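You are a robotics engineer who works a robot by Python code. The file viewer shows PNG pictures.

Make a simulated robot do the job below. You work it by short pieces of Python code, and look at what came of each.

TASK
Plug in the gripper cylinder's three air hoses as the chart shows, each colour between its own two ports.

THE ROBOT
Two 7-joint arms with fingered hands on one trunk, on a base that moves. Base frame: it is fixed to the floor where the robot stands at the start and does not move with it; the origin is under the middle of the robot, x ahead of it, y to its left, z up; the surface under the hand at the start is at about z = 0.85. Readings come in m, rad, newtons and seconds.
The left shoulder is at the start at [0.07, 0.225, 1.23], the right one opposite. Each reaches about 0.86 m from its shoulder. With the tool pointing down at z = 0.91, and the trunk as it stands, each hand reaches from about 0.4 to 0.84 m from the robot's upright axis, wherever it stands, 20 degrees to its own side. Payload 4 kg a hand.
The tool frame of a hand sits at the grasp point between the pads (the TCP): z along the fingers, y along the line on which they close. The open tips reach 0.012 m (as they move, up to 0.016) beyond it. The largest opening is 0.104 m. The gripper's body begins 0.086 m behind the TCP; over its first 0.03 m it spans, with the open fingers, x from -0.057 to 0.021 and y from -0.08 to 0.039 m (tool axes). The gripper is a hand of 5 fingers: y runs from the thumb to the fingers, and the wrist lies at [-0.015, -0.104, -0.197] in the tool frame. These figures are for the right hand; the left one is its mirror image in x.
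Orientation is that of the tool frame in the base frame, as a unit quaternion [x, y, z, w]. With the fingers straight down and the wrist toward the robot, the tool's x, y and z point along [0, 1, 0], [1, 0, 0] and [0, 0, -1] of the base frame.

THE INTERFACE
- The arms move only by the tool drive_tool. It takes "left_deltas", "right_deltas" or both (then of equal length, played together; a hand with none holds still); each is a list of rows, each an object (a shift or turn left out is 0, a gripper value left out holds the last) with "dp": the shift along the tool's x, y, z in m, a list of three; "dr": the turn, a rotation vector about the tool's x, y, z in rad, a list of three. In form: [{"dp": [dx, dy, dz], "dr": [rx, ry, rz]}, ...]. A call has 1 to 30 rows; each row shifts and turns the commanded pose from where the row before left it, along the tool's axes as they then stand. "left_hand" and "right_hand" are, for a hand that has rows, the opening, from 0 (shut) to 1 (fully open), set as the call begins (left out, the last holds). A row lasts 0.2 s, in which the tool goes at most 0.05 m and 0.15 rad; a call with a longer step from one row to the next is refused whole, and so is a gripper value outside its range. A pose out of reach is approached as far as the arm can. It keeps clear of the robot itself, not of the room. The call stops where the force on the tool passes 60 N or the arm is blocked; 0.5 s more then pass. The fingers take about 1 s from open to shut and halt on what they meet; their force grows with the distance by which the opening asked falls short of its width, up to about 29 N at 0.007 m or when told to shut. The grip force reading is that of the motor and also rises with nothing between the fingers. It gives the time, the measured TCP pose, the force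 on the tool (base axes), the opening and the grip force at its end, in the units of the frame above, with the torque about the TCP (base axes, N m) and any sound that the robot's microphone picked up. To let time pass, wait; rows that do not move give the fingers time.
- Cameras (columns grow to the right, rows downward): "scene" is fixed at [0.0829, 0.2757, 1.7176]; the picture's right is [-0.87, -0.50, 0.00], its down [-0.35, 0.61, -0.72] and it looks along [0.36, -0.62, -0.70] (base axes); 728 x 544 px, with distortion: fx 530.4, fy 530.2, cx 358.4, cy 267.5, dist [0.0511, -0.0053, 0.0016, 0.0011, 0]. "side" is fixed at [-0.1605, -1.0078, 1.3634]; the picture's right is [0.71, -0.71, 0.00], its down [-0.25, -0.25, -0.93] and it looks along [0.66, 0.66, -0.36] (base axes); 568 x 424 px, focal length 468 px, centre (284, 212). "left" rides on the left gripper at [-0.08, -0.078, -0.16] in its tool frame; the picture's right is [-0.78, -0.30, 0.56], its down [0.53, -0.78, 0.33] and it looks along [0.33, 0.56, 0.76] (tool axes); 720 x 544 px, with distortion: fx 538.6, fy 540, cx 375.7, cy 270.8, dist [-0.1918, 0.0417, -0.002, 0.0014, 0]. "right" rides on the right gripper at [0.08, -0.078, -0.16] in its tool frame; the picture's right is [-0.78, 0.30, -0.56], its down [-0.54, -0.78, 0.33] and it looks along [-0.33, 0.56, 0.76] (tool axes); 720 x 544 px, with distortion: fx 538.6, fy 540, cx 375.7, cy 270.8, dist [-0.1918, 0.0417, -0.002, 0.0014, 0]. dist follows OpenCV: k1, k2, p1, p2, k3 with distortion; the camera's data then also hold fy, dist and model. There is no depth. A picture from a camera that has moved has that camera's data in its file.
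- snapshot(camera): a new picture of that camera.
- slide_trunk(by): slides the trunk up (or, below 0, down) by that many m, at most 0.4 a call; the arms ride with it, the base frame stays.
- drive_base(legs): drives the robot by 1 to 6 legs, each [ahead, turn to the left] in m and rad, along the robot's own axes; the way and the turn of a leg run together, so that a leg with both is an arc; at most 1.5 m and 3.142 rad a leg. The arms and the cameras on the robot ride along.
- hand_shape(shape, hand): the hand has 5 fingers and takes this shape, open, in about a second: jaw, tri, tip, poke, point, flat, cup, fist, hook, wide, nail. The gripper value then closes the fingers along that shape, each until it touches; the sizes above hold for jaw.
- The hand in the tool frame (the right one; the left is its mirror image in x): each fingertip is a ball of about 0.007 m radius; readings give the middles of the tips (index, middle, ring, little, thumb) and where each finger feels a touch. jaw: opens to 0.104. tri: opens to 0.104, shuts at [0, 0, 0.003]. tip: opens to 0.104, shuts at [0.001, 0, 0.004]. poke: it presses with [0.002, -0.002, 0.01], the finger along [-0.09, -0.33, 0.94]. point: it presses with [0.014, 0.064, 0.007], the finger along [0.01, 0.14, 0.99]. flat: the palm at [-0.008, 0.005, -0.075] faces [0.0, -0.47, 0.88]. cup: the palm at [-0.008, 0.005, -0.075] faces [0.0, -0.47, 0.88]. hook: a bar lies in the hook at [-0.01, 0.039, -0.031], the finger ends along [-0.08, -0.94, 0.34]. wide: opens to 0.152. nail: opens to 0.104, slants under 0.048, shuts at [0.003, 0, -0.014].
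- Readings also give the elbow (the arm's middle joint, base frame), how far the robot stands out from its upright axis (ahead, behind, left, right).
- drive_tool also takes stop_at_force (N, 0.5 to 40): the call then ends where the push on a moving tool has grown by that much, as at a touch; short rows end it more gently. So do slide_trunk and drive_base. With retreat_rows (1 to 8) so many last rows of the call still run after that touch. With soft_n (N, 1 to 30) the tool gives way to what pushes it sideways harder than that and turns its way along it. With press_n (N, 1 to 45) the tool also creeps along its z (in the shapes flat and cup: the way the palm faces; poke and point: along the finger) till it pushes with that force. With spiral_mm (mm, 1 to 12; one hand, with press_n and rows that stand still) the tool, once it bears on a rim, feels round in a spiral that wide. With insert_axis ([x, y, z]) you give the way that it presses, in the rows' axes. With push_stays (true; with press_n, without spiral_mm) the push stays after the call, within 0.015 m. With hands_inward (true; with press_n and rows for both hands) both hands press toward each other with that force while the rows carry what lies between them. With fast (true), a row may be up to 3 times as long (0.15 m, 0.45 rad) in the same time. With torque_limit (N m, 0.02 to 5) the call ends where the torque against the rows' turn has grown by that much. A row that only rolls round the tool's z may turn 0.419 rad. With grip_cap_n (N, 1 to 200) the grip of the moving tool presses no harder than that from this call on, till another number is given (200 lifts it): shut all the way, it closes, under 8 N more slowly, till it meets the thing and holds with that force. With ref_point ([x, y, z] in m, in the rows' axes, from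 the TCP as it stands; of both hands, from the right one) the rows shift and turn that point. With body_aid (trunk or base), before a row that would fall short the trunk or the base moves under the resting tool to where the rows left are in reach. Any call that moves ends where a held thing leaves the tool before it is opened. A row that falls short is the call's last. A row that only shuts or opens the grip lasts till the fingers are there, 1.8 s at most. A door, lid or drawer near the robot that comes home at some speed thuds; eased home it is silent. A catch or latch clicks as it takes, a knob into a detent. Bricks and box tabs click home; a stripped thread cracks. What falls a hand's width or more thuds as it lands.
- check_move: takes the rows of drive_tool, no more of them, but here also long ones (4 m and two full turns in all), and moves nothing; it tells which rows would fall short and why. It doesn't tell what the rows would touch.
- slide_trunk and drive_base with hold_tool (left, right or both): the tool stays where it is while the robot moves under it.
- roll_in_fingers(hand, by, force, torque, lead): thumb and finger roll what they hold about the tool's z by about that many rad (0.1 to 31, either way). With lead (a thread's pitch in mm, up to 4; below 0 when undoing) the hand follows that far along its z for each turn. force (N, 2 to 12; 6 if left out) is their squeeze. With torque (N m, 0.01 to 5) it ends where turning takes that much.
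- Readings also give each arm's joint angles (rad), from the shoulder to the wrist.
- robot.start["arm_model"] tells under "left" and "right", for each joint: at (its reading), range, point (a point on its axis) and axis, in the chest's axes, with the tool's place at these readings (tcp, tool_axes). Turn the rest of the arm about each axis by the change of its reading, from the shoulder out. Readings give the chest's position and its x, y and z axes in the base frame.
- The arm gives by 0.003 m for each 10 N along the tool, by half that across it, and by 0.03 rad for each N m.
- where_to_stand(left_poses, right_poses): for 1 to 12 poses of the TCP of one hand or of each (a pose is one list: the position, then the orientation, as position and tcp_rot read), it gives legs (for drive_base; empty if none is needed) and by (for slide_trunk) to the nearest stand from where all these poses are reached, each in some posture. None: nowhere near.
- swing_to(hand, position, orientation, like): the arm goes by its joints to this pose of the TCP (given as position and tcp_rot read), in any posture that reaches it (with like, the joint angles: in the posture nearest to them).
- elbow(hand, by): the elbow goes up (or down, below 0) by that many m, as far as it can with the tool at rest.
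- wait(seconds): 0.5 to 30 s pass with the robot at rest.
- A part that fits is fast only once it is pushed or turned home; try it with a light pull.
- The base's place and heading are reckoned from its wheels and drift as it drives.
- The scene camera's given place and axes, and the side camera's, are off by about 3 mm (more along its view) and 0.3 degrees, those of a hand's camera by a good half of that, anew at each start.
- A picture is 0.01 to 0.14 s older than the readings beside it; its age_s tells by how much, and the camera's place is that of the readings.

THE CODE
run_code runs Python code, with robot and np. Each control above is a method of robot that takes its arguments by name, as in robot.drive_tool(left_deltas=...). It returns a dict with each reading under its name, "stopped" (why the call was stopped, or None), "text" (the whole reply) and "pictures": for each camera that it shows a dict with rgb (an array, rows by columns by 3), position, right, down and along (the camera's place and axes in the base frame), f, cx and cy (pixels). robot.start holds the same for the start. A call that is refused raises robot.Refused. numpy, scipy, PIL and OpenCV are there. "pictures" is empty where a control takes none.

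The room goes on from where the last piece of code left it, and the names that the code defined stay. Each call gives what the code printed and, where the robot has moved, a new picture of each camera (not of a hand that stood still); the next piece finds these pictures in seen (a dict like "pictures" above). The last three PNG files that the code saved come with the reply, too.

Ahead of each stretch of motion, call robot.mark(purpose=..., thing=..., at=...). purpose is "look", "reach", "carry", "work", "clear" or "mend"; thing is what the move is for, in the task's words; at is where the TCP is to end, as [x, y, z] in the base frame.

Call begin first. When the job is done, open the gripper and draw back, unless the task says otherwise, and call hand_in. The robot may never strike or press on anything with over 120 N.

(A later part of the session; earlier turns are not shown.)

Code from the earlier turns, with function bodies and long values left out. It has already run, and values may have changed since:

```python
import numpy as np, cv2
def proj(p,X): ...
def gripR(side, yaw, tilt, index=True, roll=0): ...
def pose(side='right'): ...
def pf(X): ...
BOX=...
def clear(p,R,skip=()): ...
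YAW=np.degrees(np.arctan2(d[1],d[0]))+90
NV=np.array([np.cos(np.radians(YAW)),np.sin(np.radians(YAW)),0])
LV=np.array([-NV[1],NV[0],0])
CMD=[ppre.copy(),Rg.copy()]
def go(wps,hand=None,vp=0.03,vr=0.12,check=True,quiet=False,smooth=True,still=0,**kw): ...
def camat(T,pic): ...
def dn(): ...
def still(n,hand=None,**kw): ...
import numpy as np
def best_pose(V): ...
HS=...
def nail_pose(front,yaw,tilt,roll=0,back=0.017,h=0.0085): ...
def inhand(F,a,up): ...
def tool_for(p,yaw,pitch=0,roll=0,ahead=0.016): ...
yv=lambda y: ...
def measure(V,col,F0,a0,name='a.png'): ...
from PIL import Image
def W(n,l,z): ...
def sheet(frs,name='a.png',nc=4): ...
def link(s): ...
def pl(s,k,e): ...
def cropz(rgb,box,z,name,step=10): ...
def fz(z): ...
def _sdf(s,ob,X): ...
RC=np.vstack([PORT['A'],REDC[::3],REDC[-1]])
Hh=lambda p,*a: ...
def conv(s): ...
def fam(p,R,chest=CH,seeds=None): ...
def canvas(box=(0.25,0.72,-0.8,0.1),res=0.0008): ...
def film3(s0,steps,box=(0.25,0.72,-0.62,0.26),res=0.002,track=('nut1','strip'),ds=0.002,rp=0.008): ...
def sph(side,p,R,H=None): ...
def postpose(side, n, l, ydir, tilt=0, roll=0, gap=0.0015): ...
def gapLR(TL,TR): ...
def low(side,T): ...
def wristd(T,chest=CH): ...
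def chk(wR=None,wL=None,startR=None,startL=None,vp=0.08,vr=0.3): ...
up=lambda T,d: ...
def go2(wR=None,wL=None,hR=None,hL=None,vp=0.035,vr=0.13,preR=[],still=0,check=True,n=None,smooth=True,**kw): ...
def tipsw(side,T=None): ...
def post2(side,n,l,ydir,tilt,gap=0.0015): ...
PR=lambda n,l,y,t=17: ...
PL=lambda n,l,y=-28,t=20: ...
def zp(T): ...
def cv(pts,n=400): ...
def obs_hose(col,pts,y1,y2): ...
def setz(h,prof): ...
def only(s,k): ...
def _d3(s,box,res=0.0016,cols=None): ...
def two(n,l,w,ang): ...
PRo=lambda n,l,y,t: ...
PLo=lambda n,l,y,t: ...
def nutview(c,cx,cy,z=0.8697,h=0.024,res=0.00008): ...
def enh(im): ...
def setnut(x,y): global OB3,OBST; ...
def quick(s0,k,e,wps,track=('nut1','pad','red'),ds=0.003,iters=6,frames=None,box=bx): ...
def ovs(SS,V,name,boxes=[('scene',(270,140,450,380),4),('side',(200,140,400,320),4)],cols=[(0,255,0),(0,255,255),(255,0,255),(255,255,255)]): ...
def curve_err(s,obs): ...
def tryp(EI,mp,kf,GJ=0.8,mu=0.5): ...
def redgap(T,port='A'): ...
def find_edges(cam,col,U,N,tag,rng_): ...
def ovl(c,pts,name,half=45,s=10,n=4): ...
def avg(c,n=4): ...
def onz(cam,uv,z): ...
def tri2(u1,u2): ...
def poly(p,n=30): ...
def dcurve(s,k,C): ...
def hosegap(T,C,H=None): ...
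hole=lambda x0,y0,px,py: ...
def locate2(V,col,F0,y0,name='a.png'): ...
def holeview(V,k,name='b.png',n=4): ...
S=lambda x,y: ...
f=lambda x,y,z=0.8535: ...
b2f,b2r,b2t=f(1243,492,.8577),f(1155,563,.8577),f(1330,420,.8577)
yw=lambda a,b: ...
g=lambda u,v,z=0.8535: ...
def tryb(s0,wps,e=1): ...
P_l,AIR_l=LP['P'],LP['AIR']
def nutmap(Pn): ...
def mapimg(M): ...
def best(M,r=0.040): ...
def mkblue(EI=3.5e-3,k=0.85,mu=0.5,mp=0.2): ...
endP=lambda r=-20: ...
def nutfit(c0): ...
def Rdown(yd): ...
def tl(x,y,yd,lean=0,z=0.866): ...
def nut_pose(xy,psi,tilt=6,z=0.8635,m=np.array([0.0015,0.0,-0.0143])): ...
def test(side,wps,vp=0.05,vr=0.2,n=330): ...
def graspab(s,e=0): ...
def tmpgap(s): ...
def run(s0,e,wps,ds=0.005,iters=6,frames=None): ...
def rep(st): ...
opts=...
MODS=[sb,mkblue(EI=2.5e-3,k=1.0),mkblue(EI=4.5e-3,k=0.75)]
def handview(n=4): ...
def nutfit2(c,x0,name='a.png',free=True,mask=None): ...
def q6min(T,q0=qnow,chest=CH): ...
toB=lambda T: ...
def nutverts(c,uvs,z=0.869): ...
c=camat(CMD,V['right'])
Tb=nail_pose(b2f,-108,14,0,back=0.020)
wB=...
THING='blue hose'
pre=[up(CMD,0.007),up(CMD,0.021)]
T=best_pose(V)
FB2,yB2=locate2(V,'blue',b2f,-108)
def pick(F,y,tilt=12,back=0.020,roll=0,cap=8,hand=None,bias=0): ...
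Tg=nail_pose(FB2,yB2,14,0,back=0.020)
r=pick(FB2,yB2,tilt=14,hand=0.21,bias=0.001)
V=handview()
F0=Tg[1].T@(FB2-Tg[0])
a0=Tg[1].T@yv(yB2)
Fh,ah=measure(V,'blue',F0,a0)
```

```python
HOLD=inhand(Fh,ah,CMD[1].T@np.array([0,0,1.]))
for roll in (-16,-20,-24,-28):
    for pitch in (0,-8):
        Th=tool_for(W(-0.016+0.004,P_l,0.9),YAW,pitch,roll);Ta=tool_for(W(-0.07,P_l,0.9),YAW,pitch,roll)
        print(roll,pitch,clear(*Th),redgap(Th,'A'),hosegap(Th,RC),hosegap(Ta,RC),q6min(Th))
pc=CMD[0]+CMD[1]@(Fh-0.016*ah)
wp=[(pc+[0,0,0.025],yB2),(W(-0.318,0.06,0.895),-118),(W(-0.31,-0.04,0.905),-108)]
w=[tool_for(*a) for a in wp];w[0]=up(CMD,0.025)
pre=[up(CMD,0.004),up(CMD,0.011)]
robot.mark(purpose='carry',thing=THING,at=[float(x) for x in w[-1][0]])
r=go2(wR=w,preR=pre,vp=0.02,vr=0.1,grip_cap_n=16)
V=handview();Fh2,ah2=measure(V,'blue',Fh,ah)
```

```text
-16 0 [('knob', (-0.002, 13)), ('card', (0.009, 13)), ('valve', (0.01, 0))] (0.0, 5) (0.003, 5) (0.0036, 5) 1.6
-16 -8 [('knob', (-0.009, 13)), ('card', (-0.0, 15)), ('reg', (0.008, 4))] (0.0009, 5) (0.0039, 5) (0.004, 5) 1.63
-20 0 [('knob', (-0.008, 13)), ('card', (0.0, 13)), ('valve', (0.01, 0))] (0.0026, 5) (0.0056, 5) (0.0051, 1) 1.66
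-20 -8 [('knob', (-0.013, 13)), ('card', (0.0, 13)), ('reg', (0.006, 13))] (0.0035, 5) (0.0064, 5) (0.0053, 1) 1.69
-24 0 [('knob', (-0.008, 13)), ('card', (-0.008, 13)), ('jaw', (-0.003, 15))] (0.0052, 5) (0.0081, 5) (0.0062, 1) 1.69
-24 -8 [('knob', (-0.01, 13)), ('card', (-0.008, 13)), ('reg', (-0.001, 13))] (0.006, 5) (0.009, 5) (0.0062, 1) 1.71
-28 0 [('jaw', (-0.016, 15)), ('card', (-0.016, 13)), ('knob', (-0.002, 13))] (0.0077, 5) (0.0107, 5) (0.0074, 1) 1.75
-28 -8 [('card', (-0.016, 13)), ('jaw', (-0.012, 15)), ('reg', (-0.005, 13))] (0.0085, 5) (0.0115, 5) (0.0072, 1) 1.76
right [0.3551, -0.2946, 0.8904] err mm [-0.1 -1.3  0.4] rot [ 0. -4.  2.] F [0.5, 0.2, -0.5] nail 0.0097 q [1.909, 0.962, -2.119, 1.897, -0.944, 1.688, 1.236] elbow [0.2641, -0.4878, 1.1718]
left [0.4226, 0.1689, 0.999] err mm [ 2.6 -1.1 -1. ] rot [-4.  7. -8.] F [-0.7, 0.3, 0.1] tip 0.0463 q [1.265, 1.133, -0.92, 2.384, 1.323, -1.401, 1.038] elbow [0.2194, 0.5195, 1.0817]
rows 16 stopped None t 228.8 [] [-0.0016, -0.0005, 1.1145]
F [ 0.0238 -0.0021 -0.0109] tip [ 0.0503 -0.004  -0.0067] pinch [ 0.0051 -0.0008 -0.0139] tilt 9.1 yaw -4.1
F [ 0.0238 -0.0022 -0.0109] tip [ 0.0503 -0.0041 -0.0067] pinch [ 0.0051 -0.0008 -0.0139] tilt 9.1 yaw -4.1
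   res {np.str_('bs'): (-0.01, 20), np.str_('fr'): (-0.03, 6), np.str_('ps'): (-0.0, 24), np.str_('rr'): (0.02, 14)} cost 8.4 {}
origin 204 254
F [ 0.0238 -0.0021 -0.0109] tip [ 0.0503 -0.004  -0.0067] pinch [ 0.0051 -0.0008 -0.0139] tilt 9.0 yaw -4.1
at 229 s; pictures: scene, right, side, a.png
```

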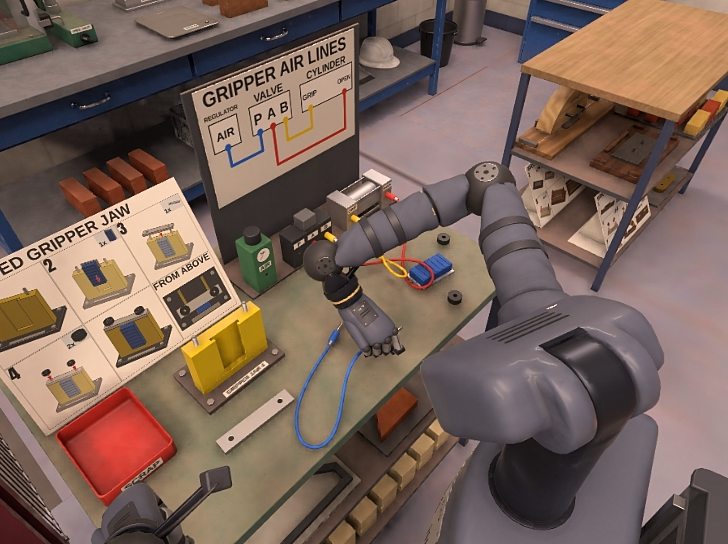

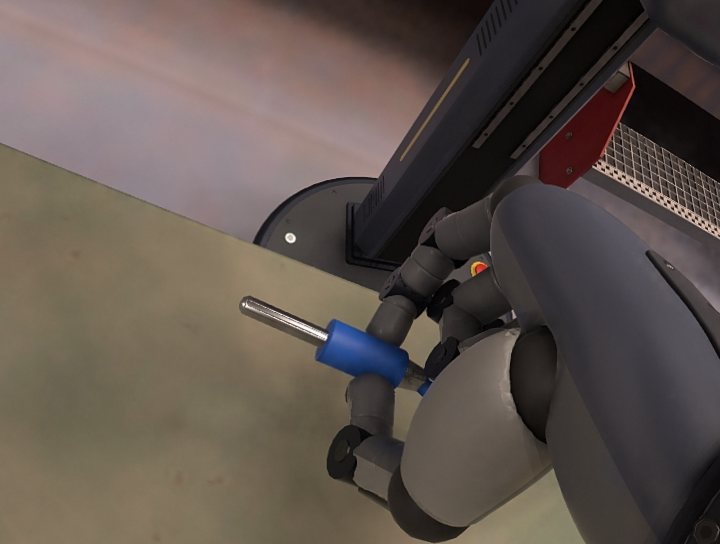

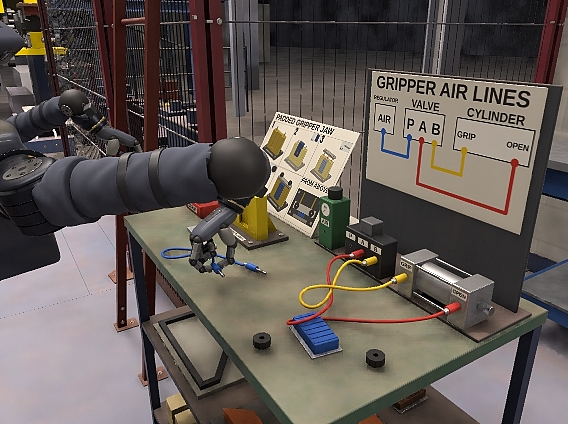

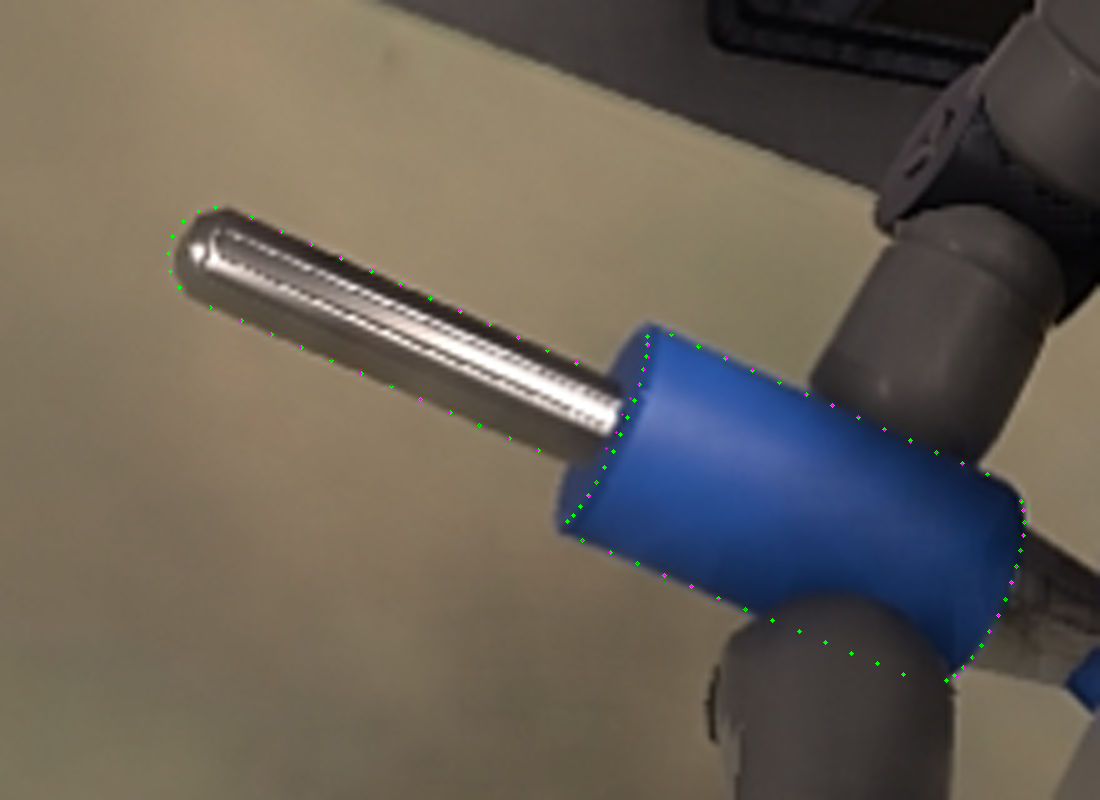

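```python
VS={c:avg(c) for c in ('scene','side')}
cropz(VS['scene']['rgb'],(150,160,380,400),6,'a.png');cropz(VS['side']['rgb'],(170,100,370,290),7,'b.png')
cropz(VS['scene']['rgb'],(170,450,250,520),12,'c.png',step=5)
```

```text
at 229 s; pictures: a.png, b.png, c.png
```

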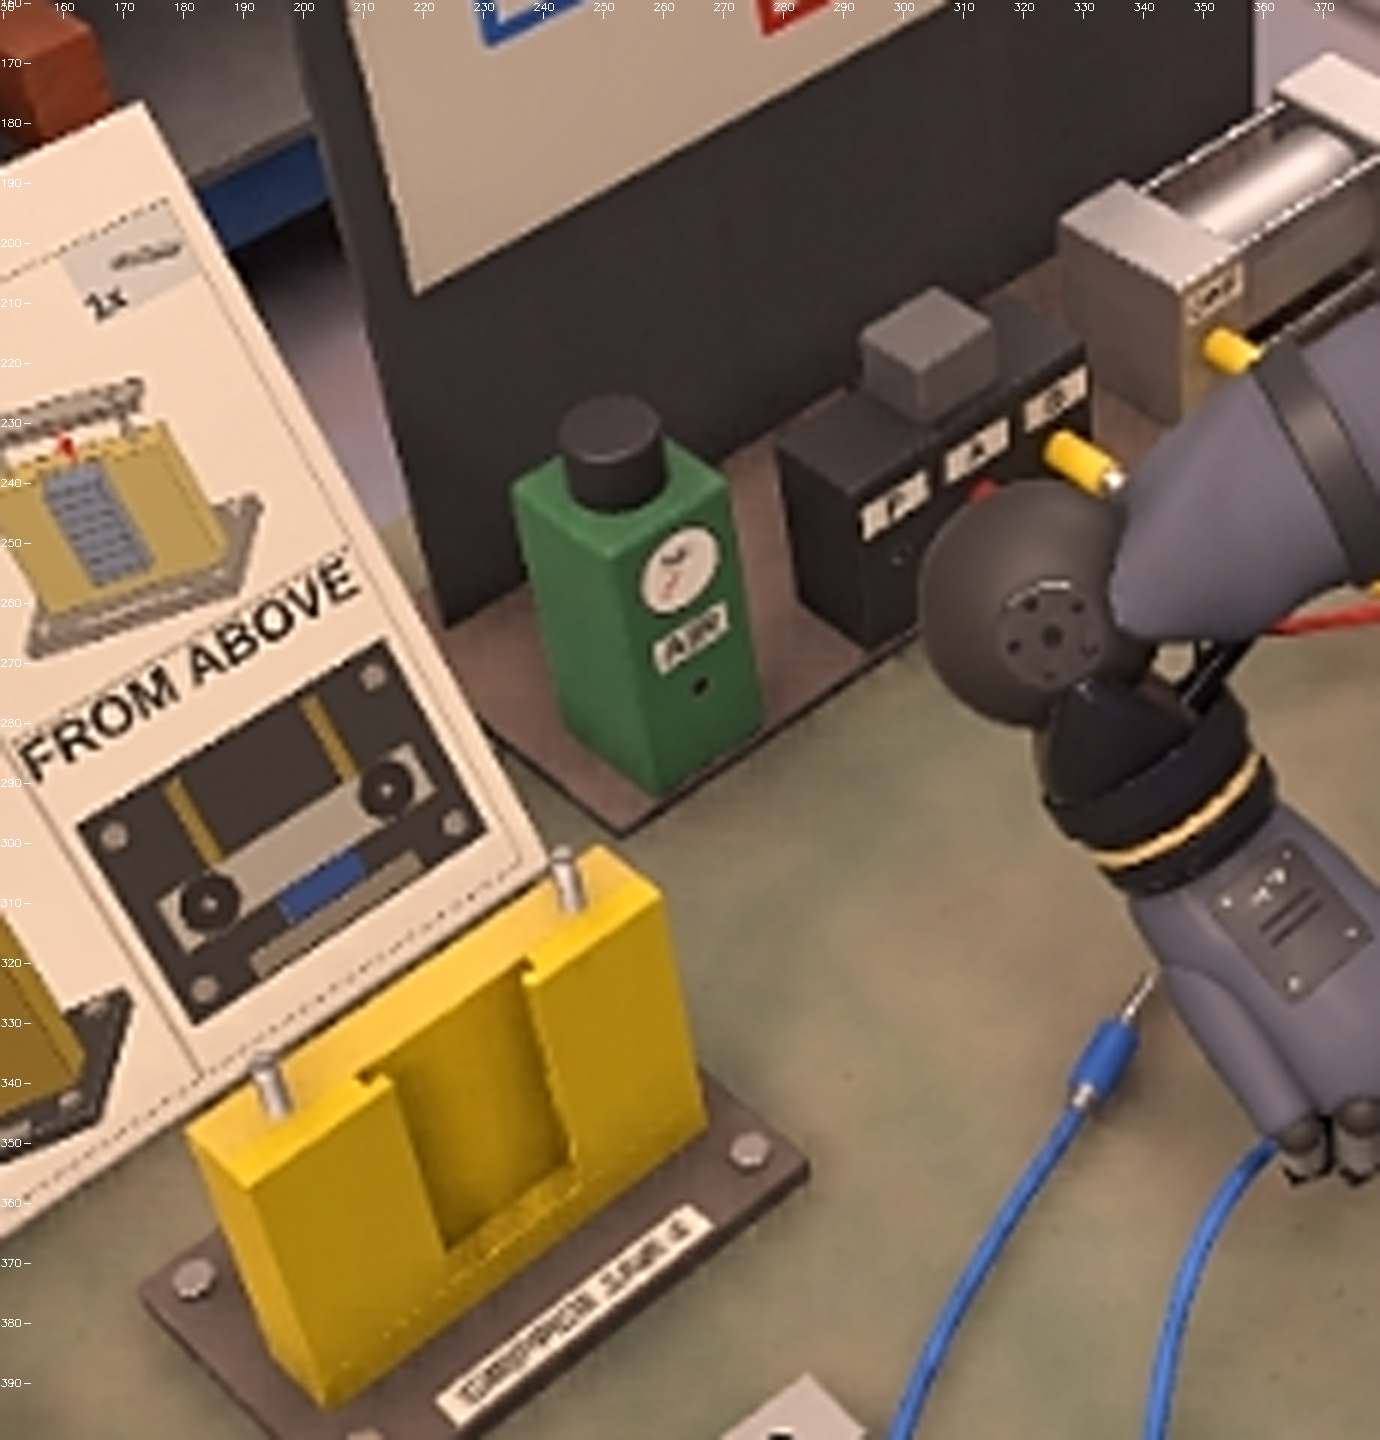

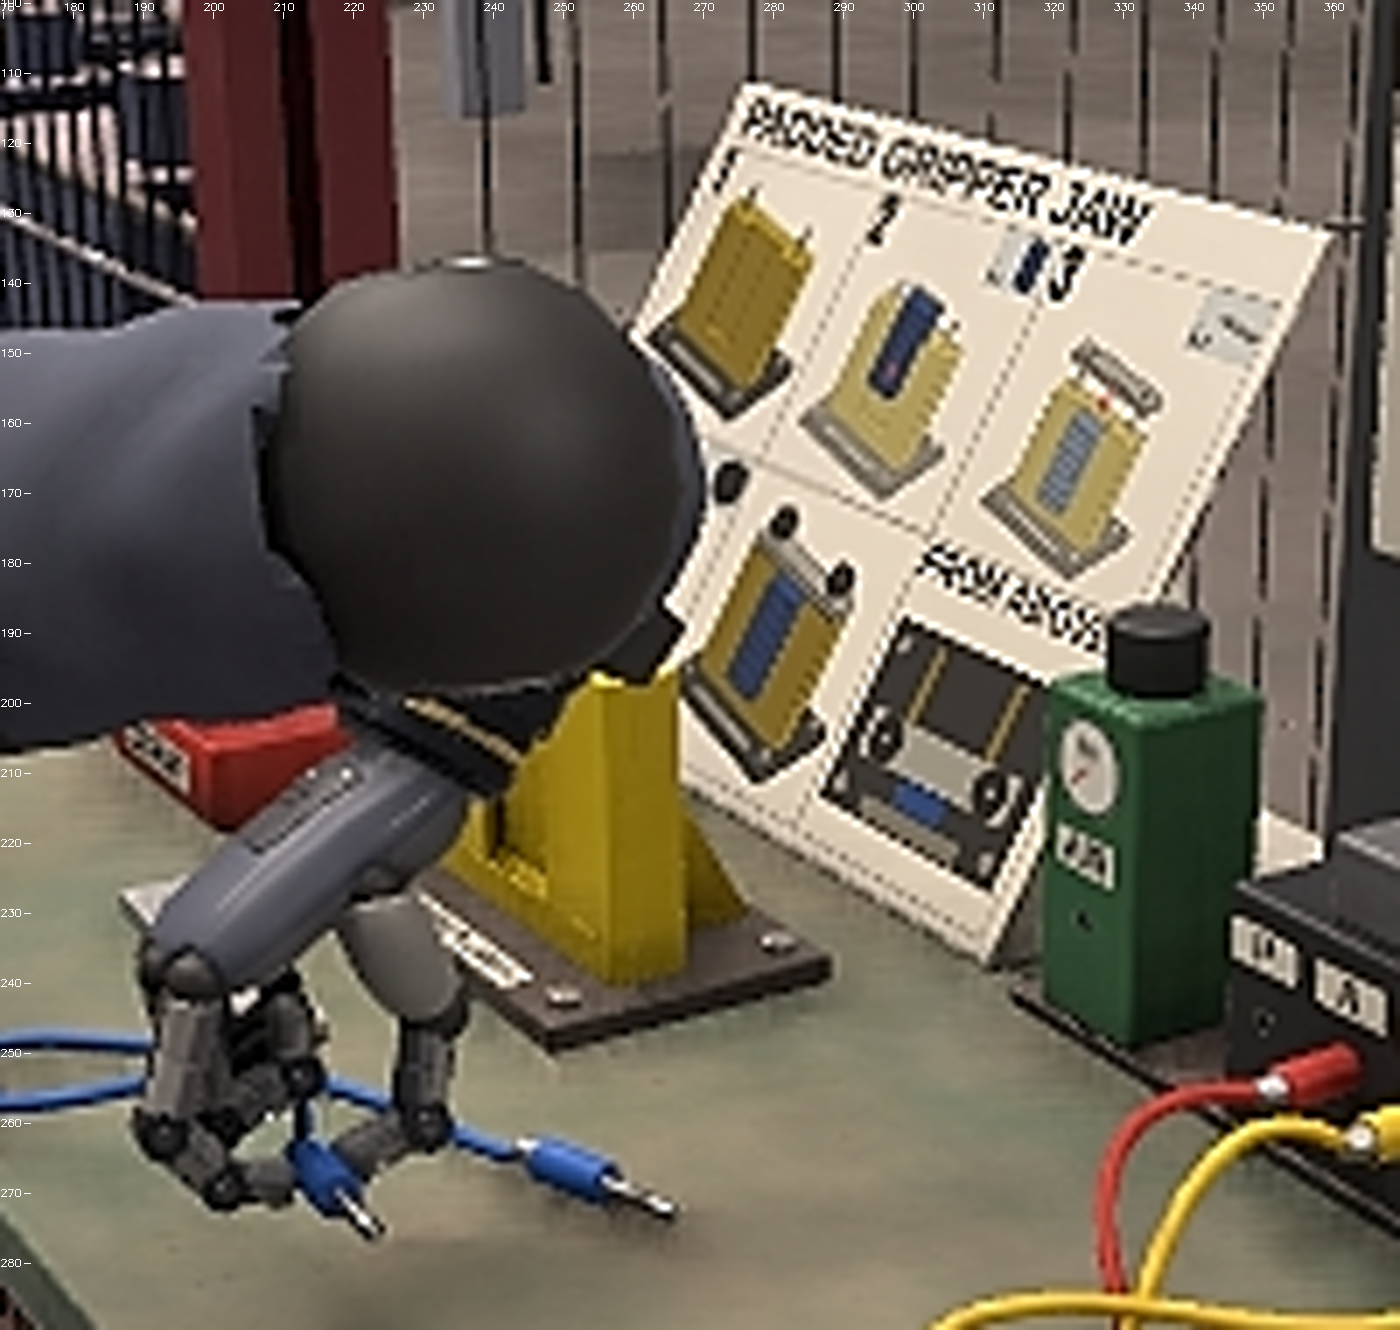

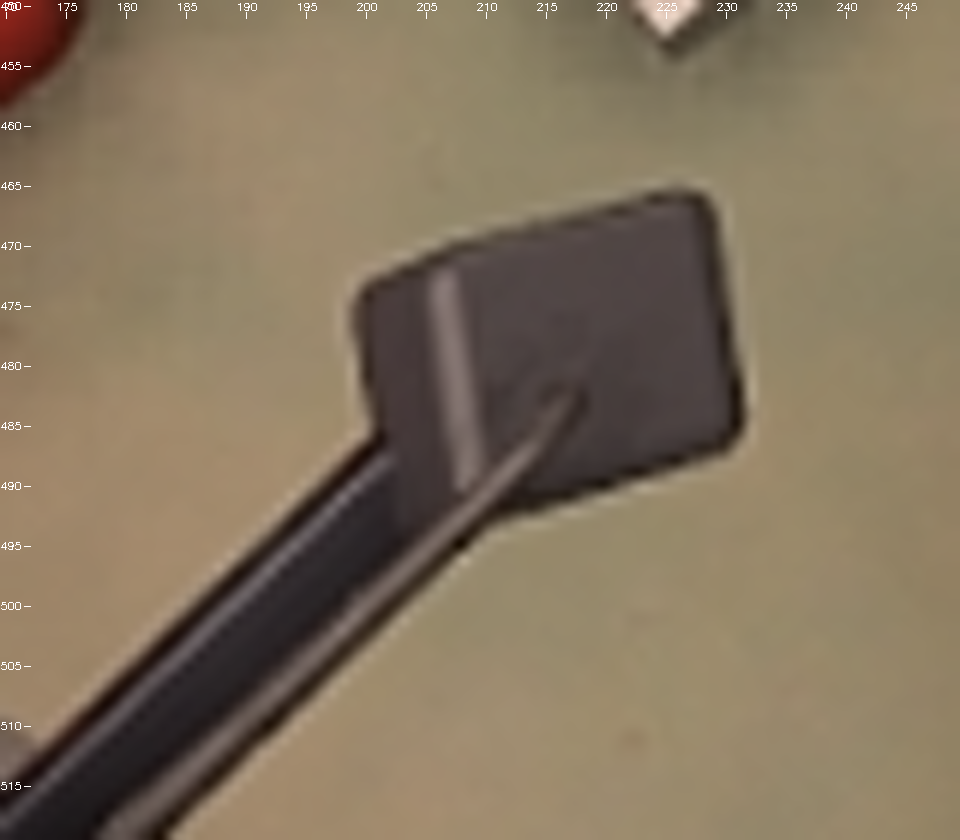

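```python
print('card top',pf(tri2((173.5,176.5),(360,132.5))[0]).round(3),tri2((173.5,176.5),(360,132.5))[1],'bottom',pf(onz(VS['side'],(310.5,237.5),0.851)).round(3))
print('jaw front right top',pf(tri2((260,308.5),(256,197))[0]).round(3),'rear',pf(tri2((249,300.5),(266,195.5))[0]).round(3),'bottom front',pf(onz(VS['scene'],(267.5,347),0.859)).round(3))
st_b=onz(VS['scene'],(245,310.5),0.968);print('stud base',pf(st_b).round(3),[ (z,proj(VS['scene'],np.r_[st_b[:2],z]).round(1)) for z in (0.985,0.99,0.995)])
print('knob top',pf(tri2((251,231),(335,188))[0]).round(4),'reg corners',pf(tri2((251,252),(318.5,197.5))[0]).round(3),pf(tri2((271,239),(331,202))[0]).round(3))
print('base corner',pf(onz(VS['scene'],(284.5,353),0.859)).round(3))
cl=robot.snapshot(camera='left')['pictures']['left']
def boxpts(c,hw=0.0135,hh=0.0125,d0=-0.003,d1=-0.022):
    return np.array([c['position']+sx*hw*c['right']+sy*hh*c['down']+d*c['along'] for sx in(-1,1) for sy in(-1,1) for d in (d0,d1)])
g=cv2.resize(VS['scene']['rgb'][450:520,170:250],None,fx=12,fy=12,interpolation=cv2.INTER_CUBIC)
for i,u in enumerate(proj(VS['scene'],np.vstack([boxpts(cl),cl['position']]))): cv2.circle(g,tuple(int(v) for v in np.round((u-[170,450]+.5)*12-.5)),4,[(0,255,0),(255,0,0)][i%2] if i<8 else (0,255,255),-1)
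Image.fromarray(g).save('a.png')
Tn_=best_pose(V);wr=Tn_[0]+Tn_[1]@np.array([-0.015,-0.104,-0.197]);print('wrist px',proj(VS['scene'],wr),'scale m/px',((wr-VS['scene']['position'])@VS['scene']['along'])/530)
```

```text
card top [[0.158 0.069 1.115]] 0.000762817886997701 bottom [[0.012 0.075 0.851]]
jaw front right top [[-0.13  0.11  0.98]] rear [[-0.1    0.112  0.979]] bottom front [[-0.126  0.109  0.859]]
stud base [[-0.104  0.127  0.968]] [(0.985, array([243.6, 304.4])), (0.99, array([243.2, 302.6])), (0.995, array([242.8, 300.8]))]
knob top [[0.0284 0.0003 1.0066]] reg corners [[0.    0.027 0.981]] [[-0.001 -0.025  0.985]]
base corner [[-0.162  0.095  0.859]]
wrist px [323.4571 259.8545] scale m/px 0.0017495650663861238
at 229 s; pictures: a.png
```

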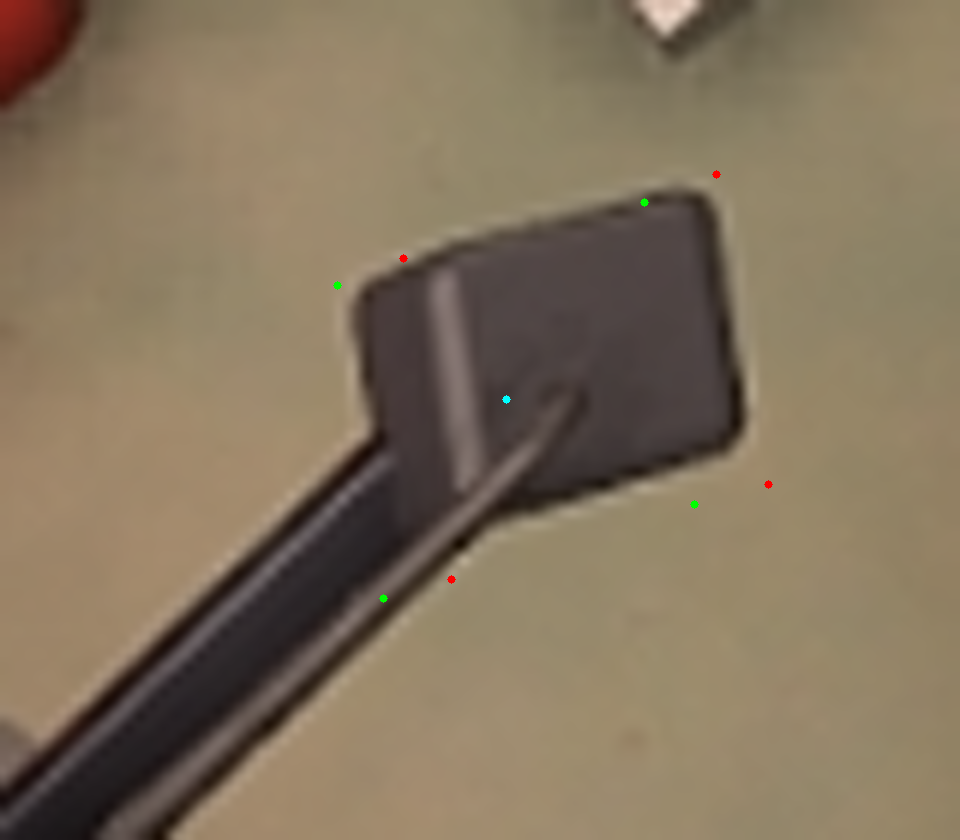

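```python
cr,cd,ca=np.array([-0.78,0.30,-0.56]),np.array([-0.54,-0.78,0.33]),np.array([-0.33,0.56,0.76]);c0=np.array([0.08,-0.078,-0.16])
HS2=[h for i,h in enumerate(HS) if i not in (13,14,15)]+[(np.array([-0.015,-0.071,-0.153]),0.040),(np.array([-0.015,-0.104,-0.197]),0.041)]
HS2+=[(c0+sx*0.009*cr+sy*0.009*cd+d*ca,0.005) for sx in(-1,0,1) for sy in(-1,0,1) for d in (-0.005,-0.019)]
HS2+=[((c0-0.012*ca)*(1-t)+t*np.array([0.01,-0.07,-0.15]),0.008) for t in (0.25,0.5,0.75)]
BOX2=dict(BOX);BOX2.pop('card');BOX2.pop('knob');BOX2['jaw']=([-0.13,0.109,0],[-0.098,0.26,0.98]);BOX2['stud']=([-0.119,0.128,0],[-0.109,0.138,1.004]);BOX2['jbase']=([-0.162,0.094,0],[-0.04,0.275,0.859])
def clear2(p,R,skip=('table',),k=3):
    X=pf(np.array([p+R@np.array(c) for c,r in HS2]));rad=np.array([r for c,r in HS2]);res={}
    for kk,(a,b) in BOX2.items():
        if kk in skip: continue
        res[kk]=np.linalg.norm(np.maximum(0,np.maximum(np.array(a)-X,X-np.array(b))),axis=1)-rad
    res['knob']=np.hypot(np.maximum(0,np.hypot(X[:,0]-0.028,X[:,1])-0.0175),np.maximum(0,X[:,2]-1.007))-rad
    nn=np.array([-0.265,0.146]);nn/=np.linalg.norm(nn);res['card']=np.hypot(np.maximum(0,(X[:,[0,2]]-[0.012,0.85])@nn),np.maximum(0,0.068-X[:,1]))-rad
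    return sorted([(kk,round(float(d.min()),3),int(d.argmin())) for kk,d in res.items()],key=lambda t:t[1])[:k]
for tilt_add in (0,-5):
  HOLD=inhand(Fh2,ah2,CMD[1].T@np.array([0,0,1.]))
  for roll in (-18,-22,-26,-30):
    Th=tool_for(W(-0.016+0.004,P_l,0.9),YAW,tilt_add,roll);Ta=tool_for(W(-0.07,P_l,0.9),YAW,tilt_add,roll)
    print(roll,tilt_add,clear2(*Th,k=4),redgap(Th,'A'),hosegap(Th,RC),hosegap(Ta,RC))
wp=[(pc+[0,0,0.025],yB2),(W(-0.318,0.06,0.895),-118),(W(-0.31,-0.04,0.905),-106)]
SM=[run(m,1,wp,ds=0.003)[0] for m in MODS]
ovs(SM,VS,'a.png',boxes=[('scene',(270,300,420,470),6),('side',(140,220,290,300),6)])
```

```text
-18 0 [('reg', 0.008, 4), ('knob', 0.008, 34), ('valve', 0.009, 0), ('sol', 0.018, 1)] (0.0021, 5) (0.0052, 5) (0.0054, 1)
-22 0 [('reg', 0.007, 4), ('valve', 0.009, 0), ('knob', 0.009, 34), ('sol', 0.018, 1)] (0.0047, 5) (0.0077, 5) (0.0065, 1)
-26 0 [('reg', 0.006, 4), ('valve', 0.009, 0), ('knob', 0.015, 34), ('sol', 0.018, 1)] (0.0072, 5) (0.0102, 5) (0.0076, 1)
-30 0 [('reg', 0.005, 4), ('valve', 0.009, 0), ('jaw', 0.012, 14), ('sol', 0.019, 1)] (0.0098, 5) (0.0127, 5) (0.0088, 1)
-18 -5 [('knob', 0.003, 34), ('reg', 0.004, 4), ('valve', 0.01, 0), ('sol', 0.018, 1)] (0.0028, 5) (0.0057, 5) (0.0056, 1)
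-22 -5 [('reg', 0.003, 4), ('knob', 0.004, 34), ('valve', 0.01, 0), ('sol', 0.018, 1)] (0.0053, 5) (0.0083, 5) (0.0066, 1)
-26 -5 [('reg', 0.002, 4), ('valve', 0.01, 0), ('knob', 0.011, 34), ('sol', 0.018, 5)] (0.0079, 5) (0.0108, 5) (0.0078, 1)
-30 -5 [('reg', 0.002, 4), ('valve', 0.01, 0), ('sol', 0.017, 5), ('knob', 0.018, 34)] (0.0104, 5) (0.0133, 5) (0.0089, 1)
at 229 s; pictures: a.png
```

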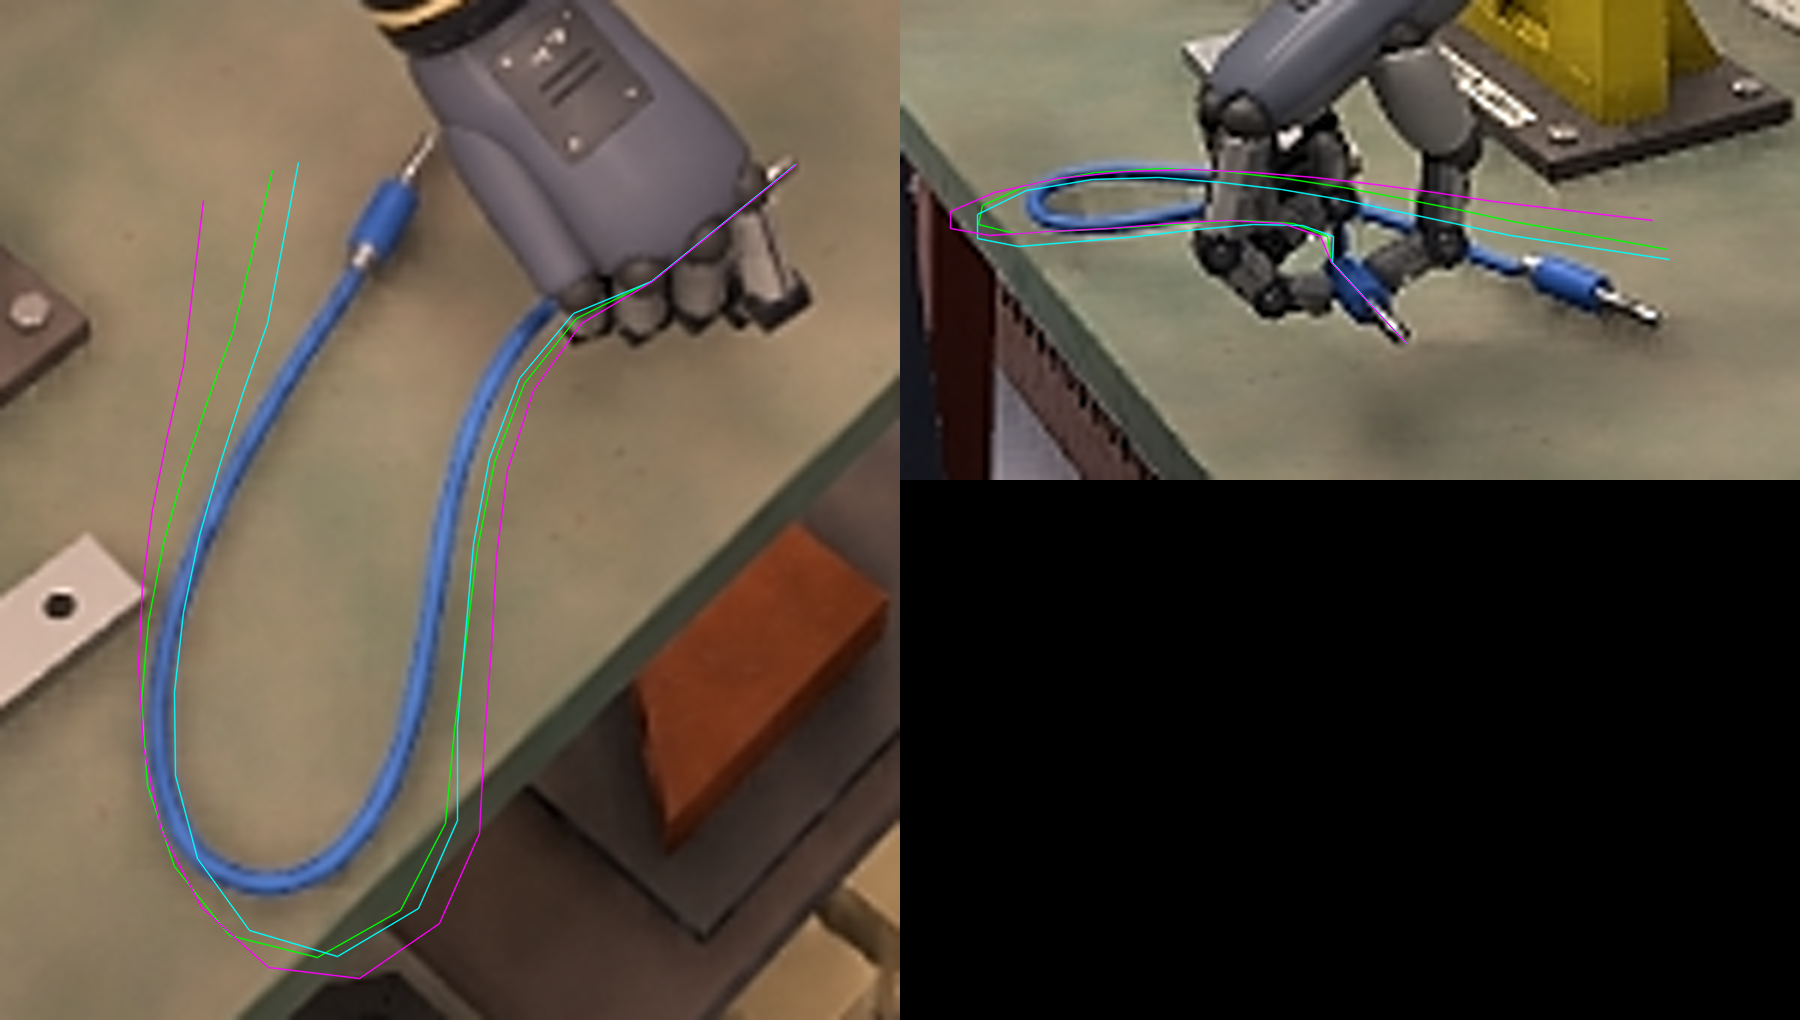

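```python
B1f=onz(VS['scene'],(336,331.5),0.8577);B1r=onz(VS['scene'],(331,340.5),0.8577);B1t=onz(VS['scene'],(342,321.5),0.8577);print(pf(B1f),yw(B1r,B1t))
obsB=np.array([onz(VS['scene'],(270+x/6-.5,300+y/6-.5),0.854) for x,y in ((350,280),(290,380),(225,490),(175,610),(157,720),(175,820),(220,870),(280,885),(340,858),(395,770),(425,650))])
MM_=[];
for EI,k,mu,mp in ((3.5e-3,1.0,0.5,0.2),(5e-3,1.0,0.5,0.2),(3.5e-3,1.1,0.5,0.2),(5e-3,1.1,0.5,0.2),(3.5e-3,1.0,0.3,0.2),(3.5e-3,1.0,0.5,0.1)):
    m=mkblue(EI,k,mu,mp);s_=run(m,1,wp,ds=0.003)[0];q,yq=pl(s_,0,0);print(EI,k,mu,mp,pf(q+0.016*yv(yq))[0].round(3),round(yq),round(dcurve(s_,0,obsB),4));MM_.append(s_)
ovs(MM_[:4],VS,'a.png',boxes=[('scene',(270,300,420,470),6),('side',(140,220,290,300),6)])
```

```text
[[-0.1981 -0.0139  0.8577]] -83.18722732795293
blue length 0.491 0.487
0.0035 1.0 0.5 0.2 [-0.186  0.     0.856] -71 0.0099
blue length 0.491 0.487
0.005 1.0 0.5 0.2 [-0.199 -0.023  0.856] -79 0.0088
blue length 0.491 0.487
0.0035 1.1 0.5 0.2 [-0.198 -0.018  0.856] -73 0.0102
blue length 0.491 0.487
0.005 1.1 0.5 0.2 [-0.244 -0.052  0.856] -91 0.0197
blue length 0.491 0.487
0.0035 1.0 0.3 0.2 [-0.206 -0.03   0.856] -82 0.0094
blue length 0.491 0.487
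0.0035 1.0 0.5 0.1 [-0.196 -0.021  0.857] -79 0.0078
at 229 s; pictures: a.png
```

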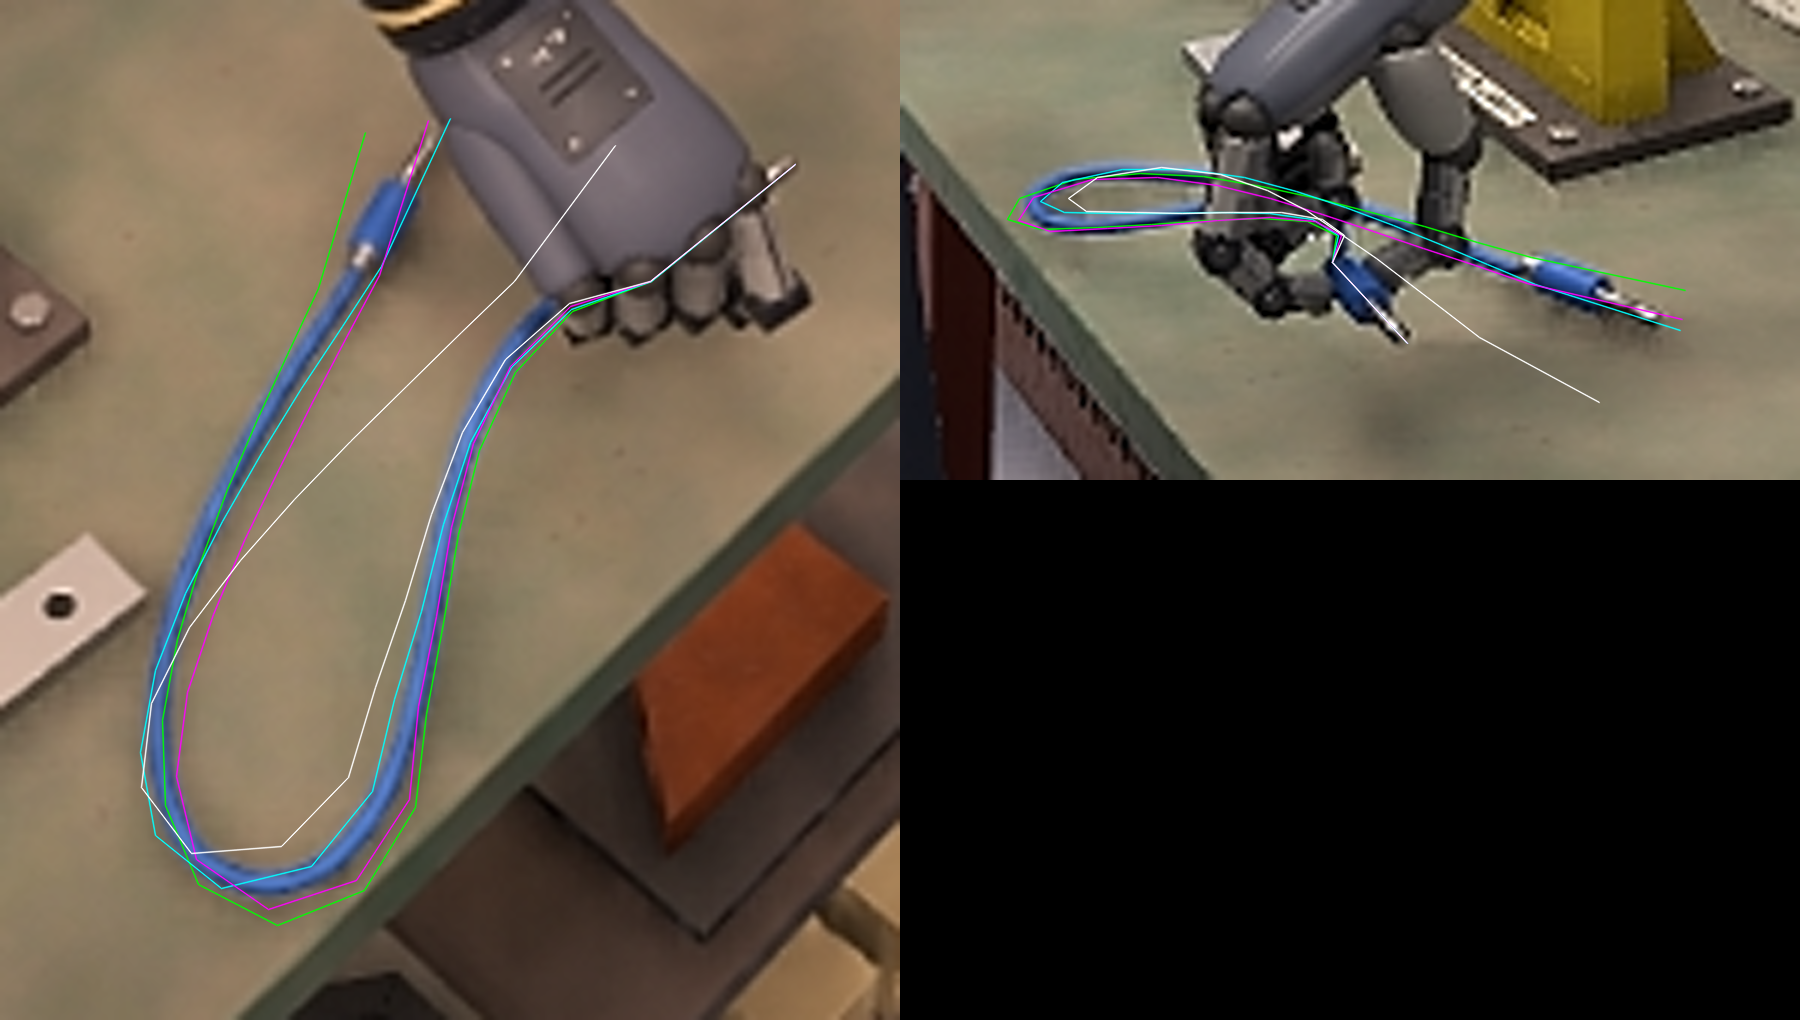

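```python
def graspab(s,e=0):
    q,yq=pl(s,0,e);F=q+0.016*yv(yq);T_=nail_pose(F,yq,14,0,back=0.020)
    G=s.h[0].geo()[0];G=G[9:] if e==0 else G[:-9]
    return clear2(*T_,k=1)[0],hosegap(T_,G)[0]
endP=lambda r=-26:[(W(-0.075,P_l,0.905),YAW,0,r),(W(-0.016,P_l,0.9),YAW,0,r)]
opts2={
'l':[(W(-0.29,-0.11,0.92),-60),(W(-0.18,-0.11,0.93),-22,0,-12)]+endP(),
'o':[(W(-0.27,-0.075,0.915),-60,0,-5),(W(-0.17,-0.085,0.92),-25,0,-16)]+endP(),
'p':[(W(-0.22,-0.08,0.915),-70,0,-8),(W(-0.13,-0.09,0.92),-35,0,-20)]+endP(),
'q':[(W(-0.30,-0.06,0.915),-50,0,-5),(W(-0.20,-0.07,0.92),-10,0,-16)]+endP(),
}
out={};FR=[]
for k,w in opts2.items():
    for i in (1,5,0):
        fr=[];out[k,i]=run(MM_[i],1,w,frames=fr,ds=0.003);print(k,i,rep(out[k,i][1]),graspab(out[k,i][0]))
        if i==1: FR.append(fr)
sheet(FR,'a.png',4)
```

```text
l 1 free [-0.078  0.022  0.856] 23 nmin -0.44 zmin 0.847 strip 0.00 jaw 0.00 red 0.00 tmp 0.089 (('stud', 0.013, 19), 0.0469)
l 5 free [-0.058  0.01   0.857] 13 nmin -0.43 zmin 0.846 strip 0.00 jaw 0.00 red 0.00 tmp 0.104 (('jaw', 0.022, 13), 0.0369)
l 0 free [-0.119  0.041  0.856] 37 nmin -0.43 zmin 0.844 strip 0.00 jaw 0.00 red 0.00 tmp 0.079 (('jbase', 0.023, 2), 0.0695)
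o 1 free [-0.053  0.     0.856] 11 nmin -0.43 zmin 0.852 strip 0.00 jaw 0.00 red 0.00 tmp 0.106 (('jaw', 0.028, 13), 0.0294)
o 5 free [-0.04  -0.012  0.857] 1 nmin -0.41 zmin 0.852 strip 0.00 jaw 0.00 red 0.00 tmp 0.122 (('jaw', 0.023, 14), 0.0216)
o 0 free [-0.091  0.03   0.856] 26 nmin -0.42 zmin 0.850 strip 0.00 jaw 0.00 red 0.00 tmp 0.097 (('stud', 0.007, 19), 0.0567)
p 1 free [-0.024 -0.081  0.857] -23 nmin -0.36 zmin 0.853 strip 0.00 jaw 0.00 red 0.00 tmp 0.137 (('knob', 0.003, 19), -0.007)
p 5 free [-0.024 -0.076  0.857] -25 nmin -0.35 zmin 0.853 strip 0.00 jaw 0.00 red 0.00 tmp 0.150 (('knob', 0.003, 19), -0.0107)
p 0 free [-0.036 -0.031  0.857] -6 nmin -0.37 zmin 0.853 strip 0.00 jaw 0.00 red 0.00 tmp 0.128 (('jaw', 0.027, 14), 0.0068)
q 1 free [-0.103  0.04   0.856] 34 nmin -0.45 zmin 0.843 strip 0.00 jaw 0.00 red 0.00 tmp 0.085 (('stud', 0.016, 15), 0.0638)
q 5 free [-0.081  0.034  0.857] 24 nmin -0.44 zmin 0.840 strip 0.00 jaw 0.00 red 0.00 tmp 0.101 (('stud', 0.007, 19), 0.0573)
q 0 free [-0.129  0.047  0.856] 41 nmin -0.44 zmin 0.839 strip 0.00 jaw 0.00 red 0.00 tmp 0.081 (('jbase', 0.021, 2), 0.0763)
at 229 s; pictures: a.png
```

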